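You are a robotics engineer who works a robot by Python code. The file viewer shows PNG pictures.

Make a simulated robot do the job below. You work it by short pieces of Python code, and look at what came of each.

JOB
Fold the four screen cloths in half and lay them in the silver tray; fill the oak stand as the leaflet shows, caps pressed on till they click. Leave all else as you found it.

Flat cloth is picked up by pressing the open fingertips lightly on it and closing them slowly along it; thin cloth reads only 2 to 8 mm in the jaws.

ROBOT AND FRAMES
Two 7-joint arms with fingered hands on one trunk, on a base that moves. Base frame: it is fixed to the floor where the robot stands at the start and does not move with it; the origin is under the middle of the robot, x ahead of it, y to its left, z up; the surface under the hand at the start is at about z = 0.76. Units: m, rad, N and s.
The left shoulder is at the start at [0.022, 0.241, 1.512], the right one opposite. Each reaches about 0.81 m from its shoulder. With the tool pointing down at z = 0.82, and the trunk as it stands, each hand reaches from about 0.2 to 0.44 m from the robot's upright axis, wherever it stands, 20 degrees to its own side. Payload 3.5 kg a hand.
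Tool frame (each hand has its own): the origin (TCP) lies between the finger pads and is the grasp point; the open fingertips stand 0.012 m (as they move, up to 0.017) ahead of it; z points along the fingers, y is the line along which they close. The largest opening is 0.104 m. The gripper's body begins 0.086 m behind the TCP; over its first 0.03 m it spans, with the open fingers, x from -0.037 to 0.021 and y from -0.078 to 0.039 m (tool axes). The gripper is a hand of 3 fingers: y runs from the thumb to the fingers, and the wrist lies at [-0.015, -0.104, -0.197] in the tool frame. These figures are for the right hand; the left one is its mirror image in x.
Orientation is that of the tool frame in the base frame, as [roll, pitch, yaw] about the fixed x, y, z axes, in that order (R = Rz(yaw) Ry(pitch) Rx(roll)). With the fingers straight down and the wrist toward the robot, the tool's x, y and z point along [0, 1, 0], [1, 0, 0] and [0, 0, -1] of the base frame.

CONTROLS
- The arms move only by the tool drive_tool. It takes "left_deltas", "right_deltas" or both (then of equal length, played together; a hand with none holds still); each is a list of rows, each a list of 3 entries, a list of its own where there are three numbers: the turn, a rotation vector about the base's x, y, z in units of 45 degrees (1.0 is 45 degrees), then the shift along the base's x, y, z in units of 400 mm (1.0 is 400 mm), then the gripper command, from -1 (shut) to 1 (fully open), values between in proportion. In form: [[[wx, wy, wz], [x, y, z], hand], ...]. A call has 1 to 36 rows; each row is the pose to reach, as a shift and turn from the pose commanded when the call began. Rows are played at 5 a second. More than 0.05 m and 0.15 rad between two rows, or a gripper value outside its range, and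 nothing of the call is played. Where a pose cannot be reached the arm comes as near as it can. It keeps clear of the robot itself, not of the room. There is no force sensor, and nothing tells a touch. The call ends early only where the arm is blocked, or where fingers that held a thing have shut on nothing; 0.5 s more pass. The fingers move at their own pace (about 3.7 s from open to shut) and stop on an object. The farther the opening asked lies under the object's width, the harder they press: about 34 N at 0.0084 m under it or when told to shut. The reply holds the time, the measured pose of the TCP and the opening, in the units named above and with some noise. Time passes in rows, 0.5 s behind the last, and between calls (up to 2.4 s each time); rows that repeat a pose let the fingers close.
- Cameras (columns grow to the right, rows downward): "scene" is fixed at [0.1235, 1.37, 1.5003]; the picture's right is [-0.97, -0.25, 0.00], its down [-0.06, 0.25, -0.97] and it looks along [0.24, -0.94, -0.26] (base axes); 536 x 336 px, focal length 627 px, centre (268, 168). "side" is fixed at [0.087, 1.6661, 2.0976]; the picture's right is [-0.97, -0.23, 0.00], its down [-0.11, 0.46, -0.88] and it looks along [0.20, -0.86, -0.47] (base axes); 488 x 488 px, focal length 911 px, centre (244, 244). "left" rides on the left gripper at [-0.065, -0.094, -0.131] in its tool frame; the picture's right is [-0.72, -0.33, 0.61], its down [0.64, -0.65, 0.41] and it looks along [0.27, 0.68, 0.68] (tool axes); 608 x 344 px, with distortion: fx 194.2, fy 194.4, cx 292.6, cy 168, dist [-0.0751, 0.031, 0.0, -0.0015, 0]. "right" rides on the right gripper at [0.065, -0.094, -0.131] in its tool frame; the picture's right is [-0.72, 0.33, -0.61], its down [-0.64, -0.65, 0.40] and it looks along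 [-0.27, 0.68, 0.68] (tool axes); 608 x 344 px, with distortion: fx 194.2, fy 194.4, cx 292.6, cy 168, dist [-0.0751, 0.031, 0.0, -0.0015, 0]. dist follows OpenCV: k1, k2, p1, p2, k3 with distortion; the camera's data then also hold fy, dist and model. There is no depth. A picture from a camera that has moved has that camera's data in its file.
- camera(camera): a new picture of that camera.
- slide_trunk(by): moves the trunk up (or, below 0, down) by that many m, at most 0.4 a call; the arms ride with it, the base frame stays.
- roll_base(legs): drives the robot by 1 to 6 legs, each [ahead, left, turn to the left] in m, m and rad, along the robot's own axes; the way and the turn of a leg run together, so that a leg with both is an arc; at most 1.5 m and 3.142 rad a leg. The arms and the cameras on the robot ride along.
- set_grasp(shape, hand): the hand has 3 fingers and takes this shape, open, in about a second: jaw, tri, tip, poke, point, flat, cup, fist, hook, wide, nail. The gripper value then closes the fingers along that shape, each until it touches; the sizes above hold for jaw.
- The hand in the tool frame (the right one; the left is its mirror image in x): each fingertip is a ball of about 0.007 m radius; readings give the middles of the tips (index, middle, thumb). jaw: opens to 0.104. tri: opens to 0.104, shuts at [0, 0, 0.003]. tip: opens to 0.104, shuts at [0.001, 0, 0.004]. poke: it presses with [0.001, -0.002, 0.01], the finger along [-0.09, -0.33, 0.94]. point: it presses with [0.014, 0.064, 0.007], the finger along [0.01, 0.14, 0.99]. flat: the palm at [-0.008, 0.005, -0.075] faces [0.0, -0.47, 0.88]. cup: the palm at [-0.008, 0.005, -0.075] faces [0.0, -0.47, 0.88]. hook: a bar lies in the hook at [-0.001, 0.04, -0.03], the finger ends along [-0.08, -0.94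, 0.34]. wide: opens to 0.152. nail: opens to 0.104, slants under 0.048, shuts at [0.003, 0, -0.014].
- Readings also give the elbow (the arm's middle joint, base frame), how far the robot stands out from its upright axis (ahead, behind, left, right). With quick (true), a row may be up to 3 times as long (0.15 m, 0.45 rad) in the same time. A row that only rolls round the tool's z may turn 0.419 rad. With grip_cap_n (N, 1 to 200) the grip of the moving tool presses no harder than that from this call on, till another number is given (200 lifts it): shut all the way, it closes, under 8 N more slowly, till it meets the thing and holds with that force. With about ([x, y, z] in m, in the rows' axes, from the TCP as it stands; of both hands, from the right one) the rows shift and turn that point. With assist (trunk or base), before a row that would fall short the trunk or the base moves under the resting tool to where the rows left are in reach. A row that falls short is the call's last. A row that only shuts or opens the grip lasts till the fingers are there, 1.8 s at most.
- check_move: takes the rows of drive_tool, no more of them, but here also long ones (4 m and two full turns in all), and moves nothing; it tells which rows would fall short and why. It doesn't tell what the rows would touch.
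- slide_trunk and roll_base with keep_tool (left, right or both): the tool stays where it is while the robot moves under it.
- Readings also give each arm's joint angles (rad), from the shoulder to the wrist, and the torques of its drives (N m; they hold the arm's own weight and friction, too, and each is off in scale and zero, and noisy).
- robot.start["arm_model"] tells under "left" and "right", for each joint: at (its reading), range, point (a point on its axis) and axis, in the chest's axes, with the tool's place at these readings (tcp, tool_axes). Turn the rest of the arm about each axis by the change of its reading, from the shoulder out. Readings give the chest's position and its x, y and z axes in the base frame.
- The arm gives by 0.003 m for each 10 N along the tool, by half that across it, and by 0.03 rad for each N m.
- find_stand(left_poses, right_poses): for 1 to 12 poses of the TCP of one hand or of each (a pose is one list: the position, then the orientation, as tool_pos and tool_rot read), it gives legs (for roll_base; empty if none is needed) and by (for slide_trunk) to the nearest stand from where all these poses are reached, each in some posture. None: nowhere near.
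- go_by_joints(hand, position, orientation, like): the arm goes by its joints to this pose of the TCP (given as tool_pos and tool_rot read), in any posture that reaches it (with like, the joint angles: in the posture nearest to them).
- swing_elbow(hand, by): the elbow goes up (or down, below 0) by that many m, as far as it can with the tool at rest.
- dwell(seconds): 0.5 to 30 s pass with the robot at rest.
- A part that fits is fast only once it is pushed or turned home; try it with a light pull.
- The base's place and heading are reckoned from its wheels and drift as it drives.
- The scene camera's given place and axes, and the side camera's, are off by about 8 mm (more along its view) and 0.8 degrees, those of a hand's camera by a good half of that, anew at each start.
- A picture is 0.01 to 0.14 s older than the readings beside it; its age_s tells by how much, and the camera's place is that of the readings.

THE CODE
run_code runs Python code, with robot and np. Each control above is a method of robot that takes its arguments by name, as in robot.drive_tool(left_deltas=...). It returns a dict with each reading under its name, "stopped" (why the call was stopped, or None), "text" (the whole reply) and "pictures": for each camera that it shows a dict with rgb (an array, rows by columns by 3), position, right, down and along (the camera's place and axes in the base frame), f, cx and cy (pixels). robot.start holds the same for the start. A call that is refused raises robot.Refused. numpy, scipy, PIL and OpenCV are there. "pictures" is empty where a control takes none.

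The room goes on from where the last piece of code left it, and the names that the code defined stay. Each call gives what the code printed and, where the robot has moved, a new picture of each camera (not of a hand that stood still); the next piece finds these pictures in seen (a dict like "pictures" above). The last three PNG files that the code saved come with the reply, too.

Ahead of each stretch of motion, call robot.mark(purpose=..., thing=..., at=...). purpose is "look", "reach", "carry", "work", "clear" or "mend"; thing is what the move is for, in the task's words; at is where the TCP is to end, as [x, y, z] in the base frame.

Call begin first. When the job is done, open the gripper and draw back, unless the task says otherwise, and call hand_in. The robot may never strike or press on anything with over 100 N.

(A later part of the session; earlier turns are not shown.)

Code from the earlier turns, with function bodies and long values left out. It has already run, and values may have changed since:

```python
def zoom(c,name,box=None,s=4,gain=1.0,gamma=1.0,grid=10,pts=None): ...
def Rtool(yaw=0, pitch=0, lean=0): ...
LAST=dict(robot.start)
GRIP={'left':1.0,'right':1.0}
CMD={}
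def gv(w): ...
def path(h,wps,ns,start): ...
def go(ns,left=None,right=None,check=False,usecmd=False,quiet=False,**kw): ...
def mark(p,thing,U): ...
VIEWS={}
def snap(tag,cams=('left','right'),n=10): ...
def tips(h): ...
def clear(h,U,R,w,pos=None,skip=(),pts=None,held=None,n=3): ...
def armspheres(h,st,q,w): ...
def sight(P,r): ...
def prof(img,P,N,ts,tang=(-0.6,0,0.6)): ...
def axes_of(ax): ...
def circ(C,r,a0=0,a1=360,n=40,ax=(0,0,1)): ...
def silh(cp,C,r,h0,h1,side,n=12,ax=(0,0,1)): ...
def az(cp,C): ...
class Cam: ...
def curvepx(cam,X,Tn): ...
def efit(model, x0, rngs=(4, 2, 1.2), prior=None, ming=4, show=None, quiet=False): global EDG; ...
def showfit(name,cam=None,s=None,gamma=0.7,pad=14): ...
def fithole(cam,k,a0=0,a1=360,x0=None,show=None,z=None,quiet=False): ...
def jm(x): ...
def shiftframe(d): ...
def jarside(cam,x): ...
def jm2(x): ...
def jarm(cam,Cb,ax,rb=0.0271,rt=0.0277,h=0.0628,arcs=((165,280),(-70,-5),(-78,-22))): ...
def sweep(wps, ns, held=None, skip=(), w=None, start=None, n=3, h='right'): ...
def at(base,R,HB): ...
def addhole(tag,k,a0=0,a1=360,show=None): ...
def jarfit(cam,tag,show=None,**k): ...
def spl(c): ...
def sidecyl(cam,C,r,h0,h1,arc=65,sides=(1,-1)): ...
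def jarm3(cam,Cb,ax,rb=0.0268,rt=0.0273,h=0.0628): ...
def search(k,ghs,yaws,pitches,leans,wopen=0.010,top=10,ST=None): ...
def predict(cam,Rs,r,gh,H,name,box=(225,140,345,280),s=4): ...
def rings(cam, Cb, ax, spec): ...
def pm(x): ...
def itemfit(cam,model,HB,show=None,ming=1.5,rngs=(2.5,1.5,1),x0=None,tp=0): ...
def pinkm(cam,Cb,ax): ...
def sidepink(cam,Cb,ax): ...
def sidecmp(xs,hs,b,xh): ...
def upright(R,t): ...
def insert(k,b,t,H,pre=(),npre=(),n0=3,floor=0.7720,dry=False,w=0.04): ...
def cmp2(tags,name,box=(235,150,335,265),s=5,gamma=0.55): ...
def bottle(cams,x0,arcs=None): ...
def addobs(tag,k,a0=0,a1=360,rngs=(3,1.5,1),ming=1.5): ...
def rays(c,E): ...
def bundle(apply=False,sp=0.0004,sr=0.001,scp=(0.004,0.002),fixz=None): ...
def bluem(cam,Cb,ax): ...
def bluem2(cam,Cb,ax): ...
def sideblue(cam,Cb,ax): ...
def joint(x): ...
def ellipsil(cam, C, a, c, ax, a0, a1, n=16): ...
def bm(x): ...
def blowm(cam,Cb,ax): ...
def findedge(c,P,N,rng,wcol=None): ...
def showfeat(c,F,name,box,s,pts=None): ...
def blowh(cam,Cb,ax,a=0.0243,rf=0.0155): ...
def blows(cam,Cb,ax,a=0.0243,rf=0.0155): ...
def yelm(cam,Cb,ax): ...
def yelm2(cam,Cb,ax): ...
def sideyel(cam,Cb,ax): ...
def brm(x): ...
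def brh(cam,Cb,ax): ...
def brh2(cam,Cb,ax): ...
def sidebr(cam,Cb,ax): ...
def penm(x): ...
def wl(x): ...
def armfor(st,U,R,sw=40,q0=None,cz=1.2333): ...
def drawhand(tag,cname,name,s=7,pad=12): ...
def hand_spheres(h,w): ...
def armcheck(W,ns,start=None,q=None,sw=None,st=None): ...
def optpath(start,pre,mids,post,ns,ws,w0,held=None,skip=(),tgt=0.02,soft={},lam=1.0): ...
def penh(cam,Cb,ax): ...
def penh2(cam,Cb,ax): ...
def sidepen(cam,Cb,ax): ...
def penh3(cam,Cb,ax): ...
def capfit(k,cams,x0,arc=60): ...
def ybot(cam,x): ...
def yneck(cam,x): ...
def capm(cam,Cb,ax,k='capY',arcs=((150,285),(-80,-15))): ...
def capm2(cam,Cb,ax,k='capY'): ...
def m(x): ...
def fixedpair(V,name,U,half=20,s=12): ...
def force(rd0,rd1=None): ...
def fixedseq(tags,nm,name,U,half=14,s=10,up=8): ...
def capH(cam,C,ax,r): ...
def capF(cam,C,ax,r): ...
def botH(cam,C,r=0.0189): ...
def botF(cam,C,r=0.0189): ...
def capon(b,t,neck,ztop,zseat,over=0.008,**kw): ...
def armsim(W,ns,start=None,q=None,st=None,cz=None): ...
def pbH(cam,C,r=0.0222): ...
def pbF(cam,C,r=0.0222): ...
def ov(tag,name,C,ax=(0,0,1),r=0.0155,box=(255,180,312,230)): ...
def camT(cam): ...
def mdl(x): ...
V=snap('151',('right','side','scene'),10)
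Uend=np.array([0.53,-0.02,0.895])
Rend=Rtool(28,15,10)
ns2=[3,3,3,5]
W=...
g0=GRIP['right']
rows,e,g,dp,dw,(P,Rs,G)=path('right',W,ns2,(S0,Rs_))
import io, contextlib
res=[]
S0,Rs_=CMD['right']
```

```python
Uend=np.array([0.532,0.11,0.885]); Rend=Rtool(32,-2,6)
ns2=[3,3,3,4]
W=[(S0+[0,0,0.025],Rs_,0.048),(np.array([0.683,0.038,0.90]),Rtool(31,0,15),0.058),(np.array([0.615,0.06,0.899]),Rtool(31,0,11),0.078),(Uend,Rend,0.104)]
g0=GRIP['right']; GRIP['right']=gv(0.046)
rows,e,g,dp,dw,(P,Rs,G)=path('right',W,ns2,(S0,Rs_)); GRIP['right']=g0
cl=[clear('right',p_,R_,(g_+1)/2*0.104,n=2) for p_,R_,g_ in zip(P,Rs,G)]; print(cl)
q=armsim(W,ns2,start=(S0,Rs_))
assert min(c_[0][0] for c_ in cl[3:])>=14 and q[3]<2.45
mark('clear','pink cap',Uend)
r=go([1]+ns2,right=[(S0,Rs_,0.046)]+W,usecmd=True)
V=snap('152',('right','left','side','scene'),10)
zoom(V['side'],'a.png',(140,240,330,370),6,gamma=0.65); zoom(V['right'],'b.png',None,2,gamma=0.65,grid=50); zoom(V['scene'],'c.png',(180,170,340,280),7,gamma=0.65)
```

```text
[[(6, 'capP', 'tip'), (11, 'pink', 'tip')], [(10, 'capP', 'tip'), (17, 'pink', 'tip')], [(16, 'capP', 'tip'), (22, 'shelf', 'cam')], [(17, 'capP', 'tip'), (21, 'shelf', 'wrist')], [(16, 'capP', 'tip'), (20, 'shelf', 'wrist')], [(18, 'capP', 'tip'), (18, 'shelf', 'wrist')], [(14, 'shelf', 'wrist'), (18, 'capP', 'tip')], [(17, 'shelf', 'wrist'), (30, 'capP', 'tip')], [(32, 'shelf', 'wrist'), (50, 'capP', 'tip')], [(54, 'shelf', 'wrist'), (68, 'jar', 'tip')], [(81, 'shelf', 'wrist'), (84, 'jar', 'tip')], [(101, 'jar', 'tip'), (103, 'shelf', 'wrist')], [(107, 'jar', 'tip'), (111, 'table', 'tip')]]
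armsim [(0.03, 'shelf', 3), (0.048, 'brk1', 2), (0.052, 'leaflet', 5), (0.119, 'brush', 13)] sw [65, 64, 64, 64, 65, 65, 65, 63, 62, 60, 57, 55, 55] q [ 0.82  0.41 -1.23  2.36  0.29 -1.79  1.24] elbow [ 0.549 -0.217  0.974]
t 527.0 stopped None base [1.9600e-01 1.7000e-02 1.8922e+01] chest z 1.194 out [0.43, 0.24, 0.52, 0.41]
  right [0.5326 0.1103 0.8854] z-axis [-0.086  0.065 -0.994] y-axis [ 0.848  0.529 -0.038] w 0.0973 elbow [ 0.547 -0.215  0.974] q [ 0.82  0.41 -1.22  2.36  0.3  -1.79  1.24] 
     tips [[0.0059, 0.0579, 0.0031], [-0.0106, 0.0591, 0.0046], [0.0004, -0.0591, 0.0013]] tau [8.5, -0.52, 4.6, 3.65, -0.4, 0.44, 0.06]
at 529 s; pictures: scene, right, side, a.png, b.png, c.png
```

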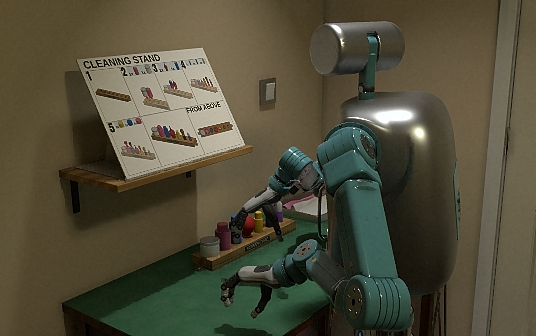

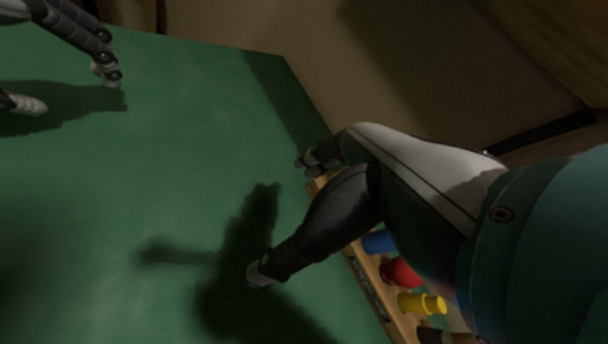

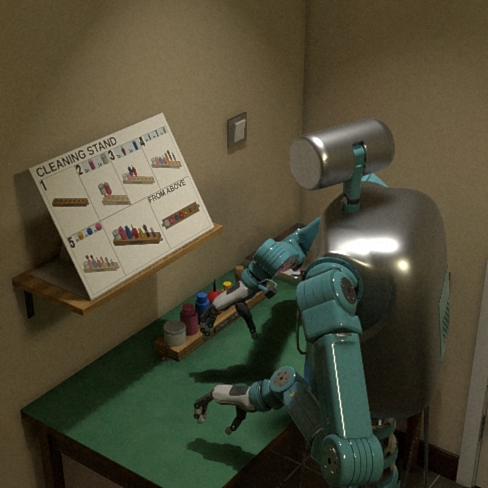

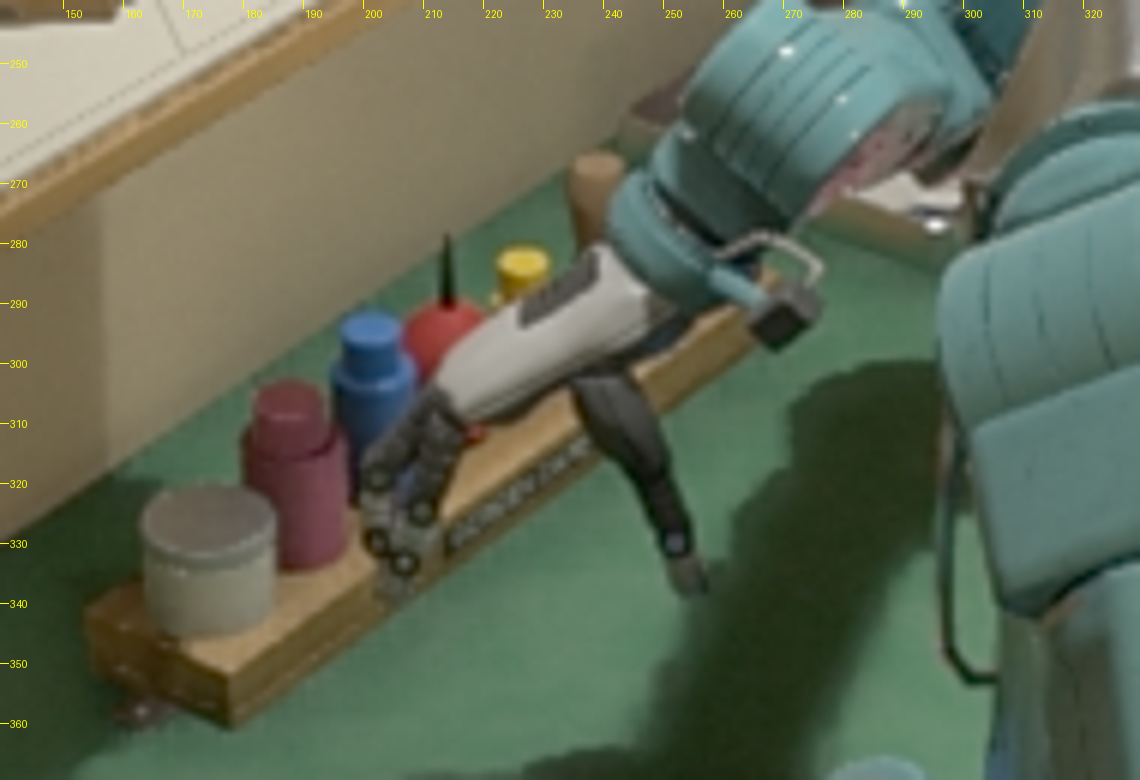

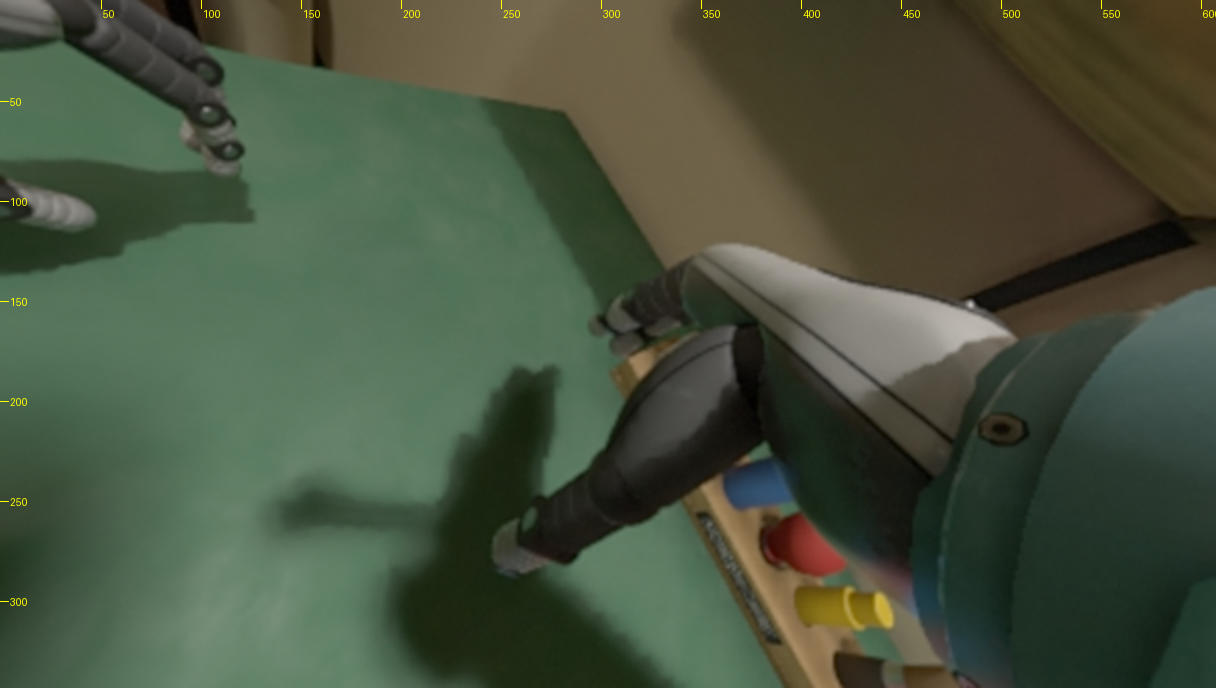

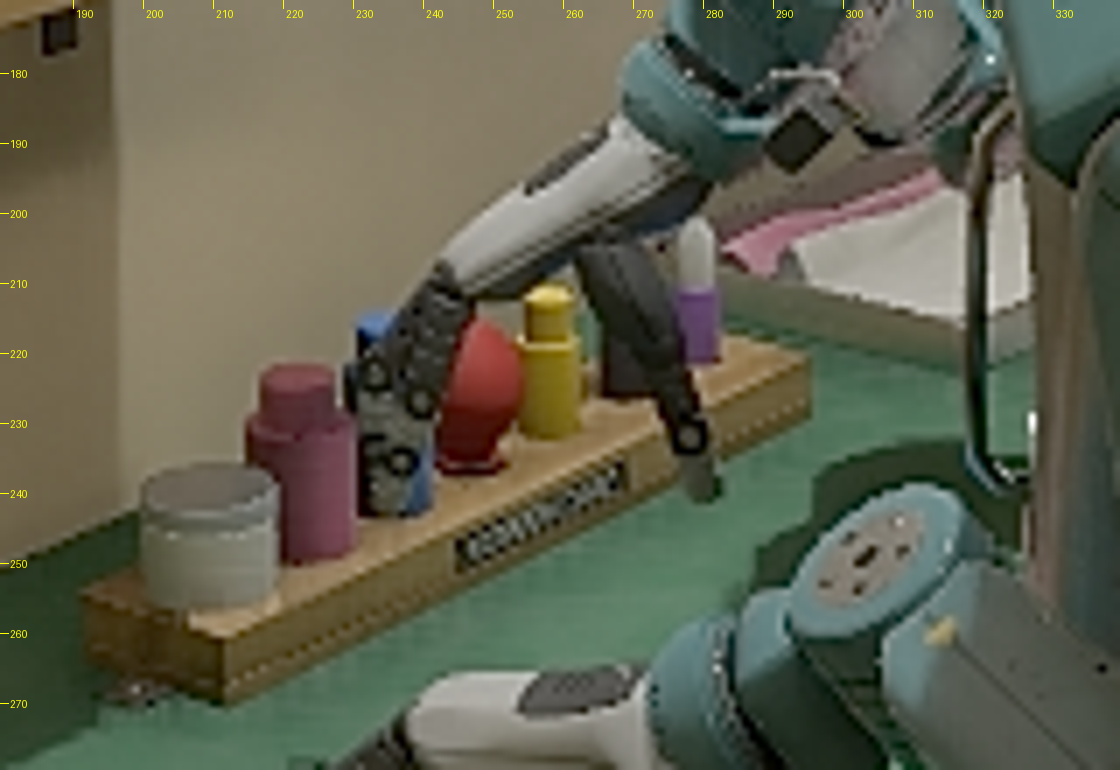

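```python
V=VIEWS['152']
zoom(V['left'],'a.png',None,2,gamma=0.65,grid=50)
zoom(V['side'],'b.png',(25,105,225,305),5,gamma=0.9)
zoom(VIEWS['148']['right'],'c.png',(355,60,475,150),9,gamma=0.6)
cs,cc=Cam(V,'side'),Cam(V,'scene')
for c_ in (cs,cc):
    efit(lambda x:pbF(c_,(x[0],0.0403,x[1]),0.023)[:2]+rings(c_,(x[0],0.0403,x[1]),(0,0,1),[('c',0.0788+0.0190,0.0153,110,250)]),[0.7167,0.7707],rngs=(2,1.5,1.2))
print({k:LAST[k] for k in ('left_gripper_width','right_gripper_width')}, tips('left'))
```

```text
fit [0.717  0.7687] | n,mean,sd [(10, 0.14, 0.03), (10, -0.12, 0.15), (17, -0.07, 0.3)]
fit [0.7169 0.7696] | n,mean,sd [(10, -0.08, 0.02), (10, 0.12, 0.03), (17, -0.02, 0.15)]
{'left_gripper_width': 0.048, 'right_gripper_width': 0.0973} [[0.4498 0.3191 0.817 ]
 [0.4447 0.336  0.8182]
 [0.3919 0.3058 0.7952]]
at 529 s; pictures: a.png, b.png, c.png
```

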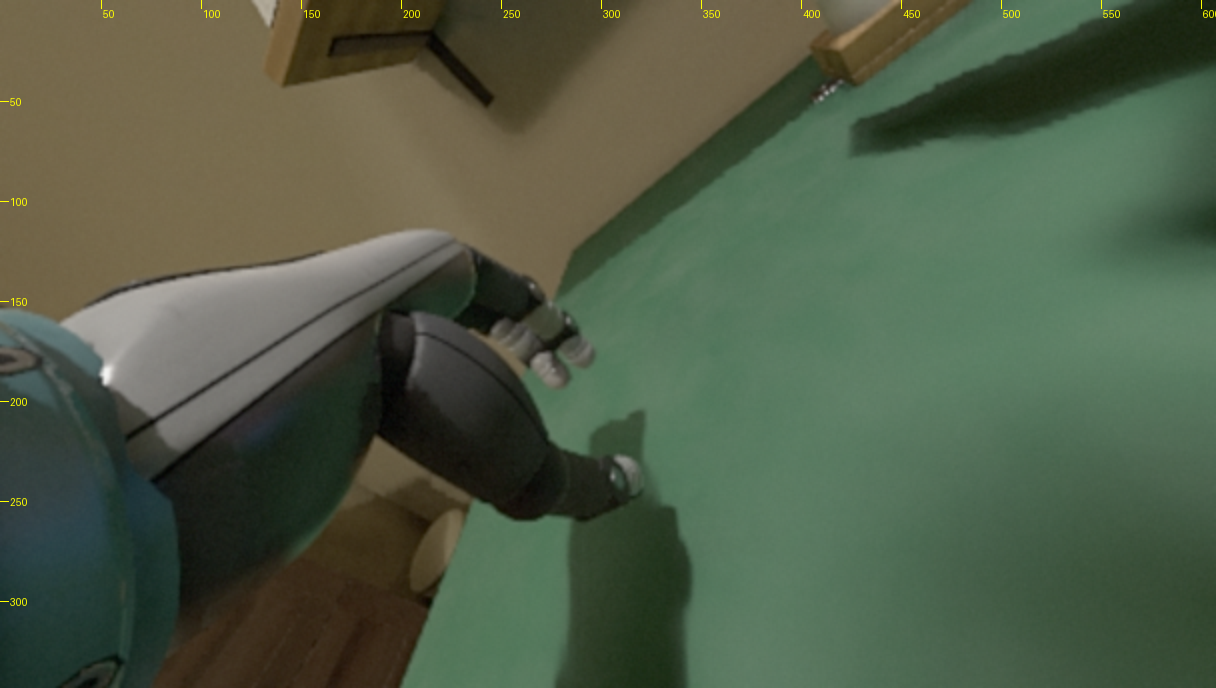

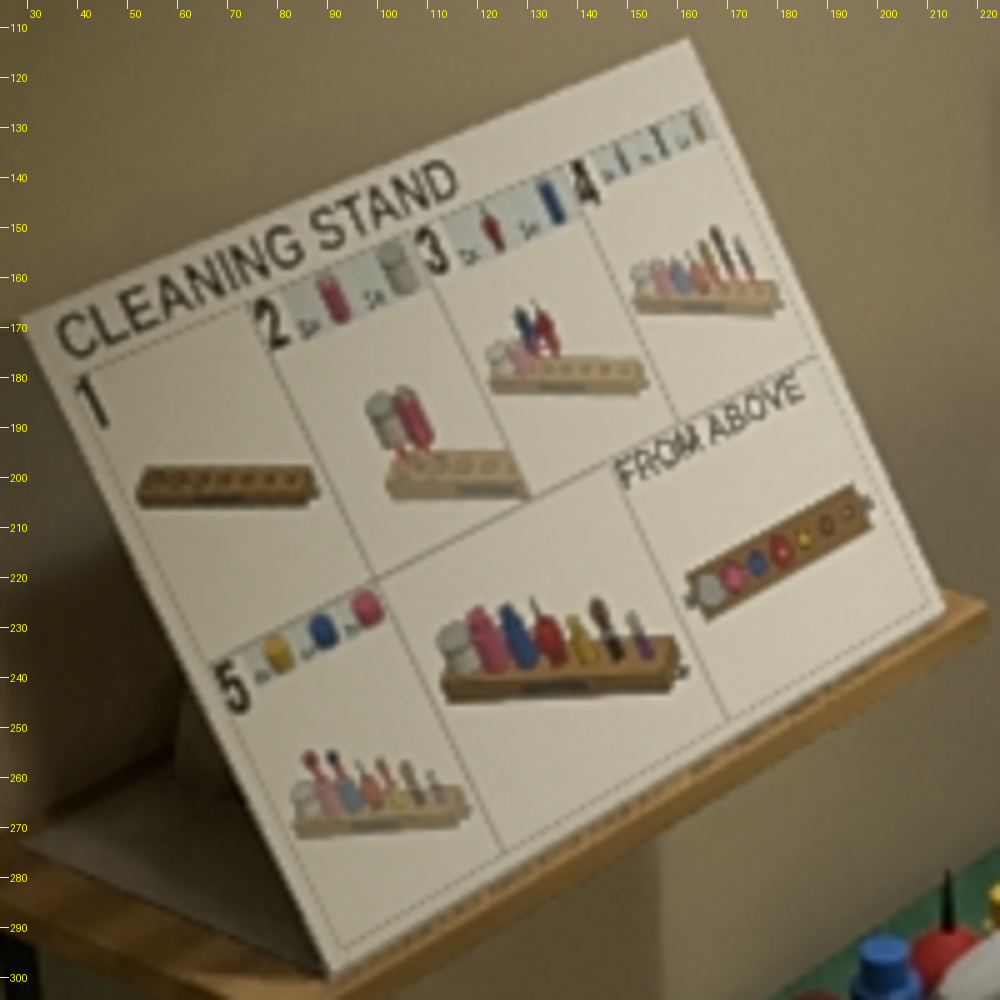

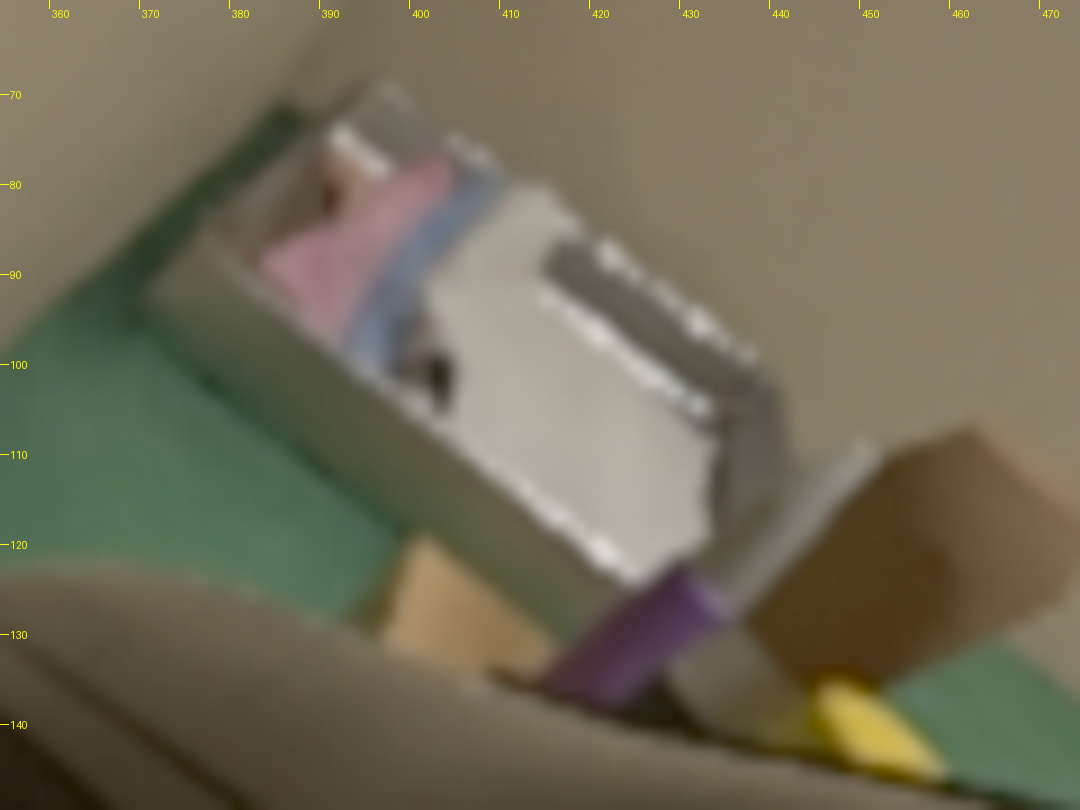

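Request:
hand_in()

```text
Handed in.
```

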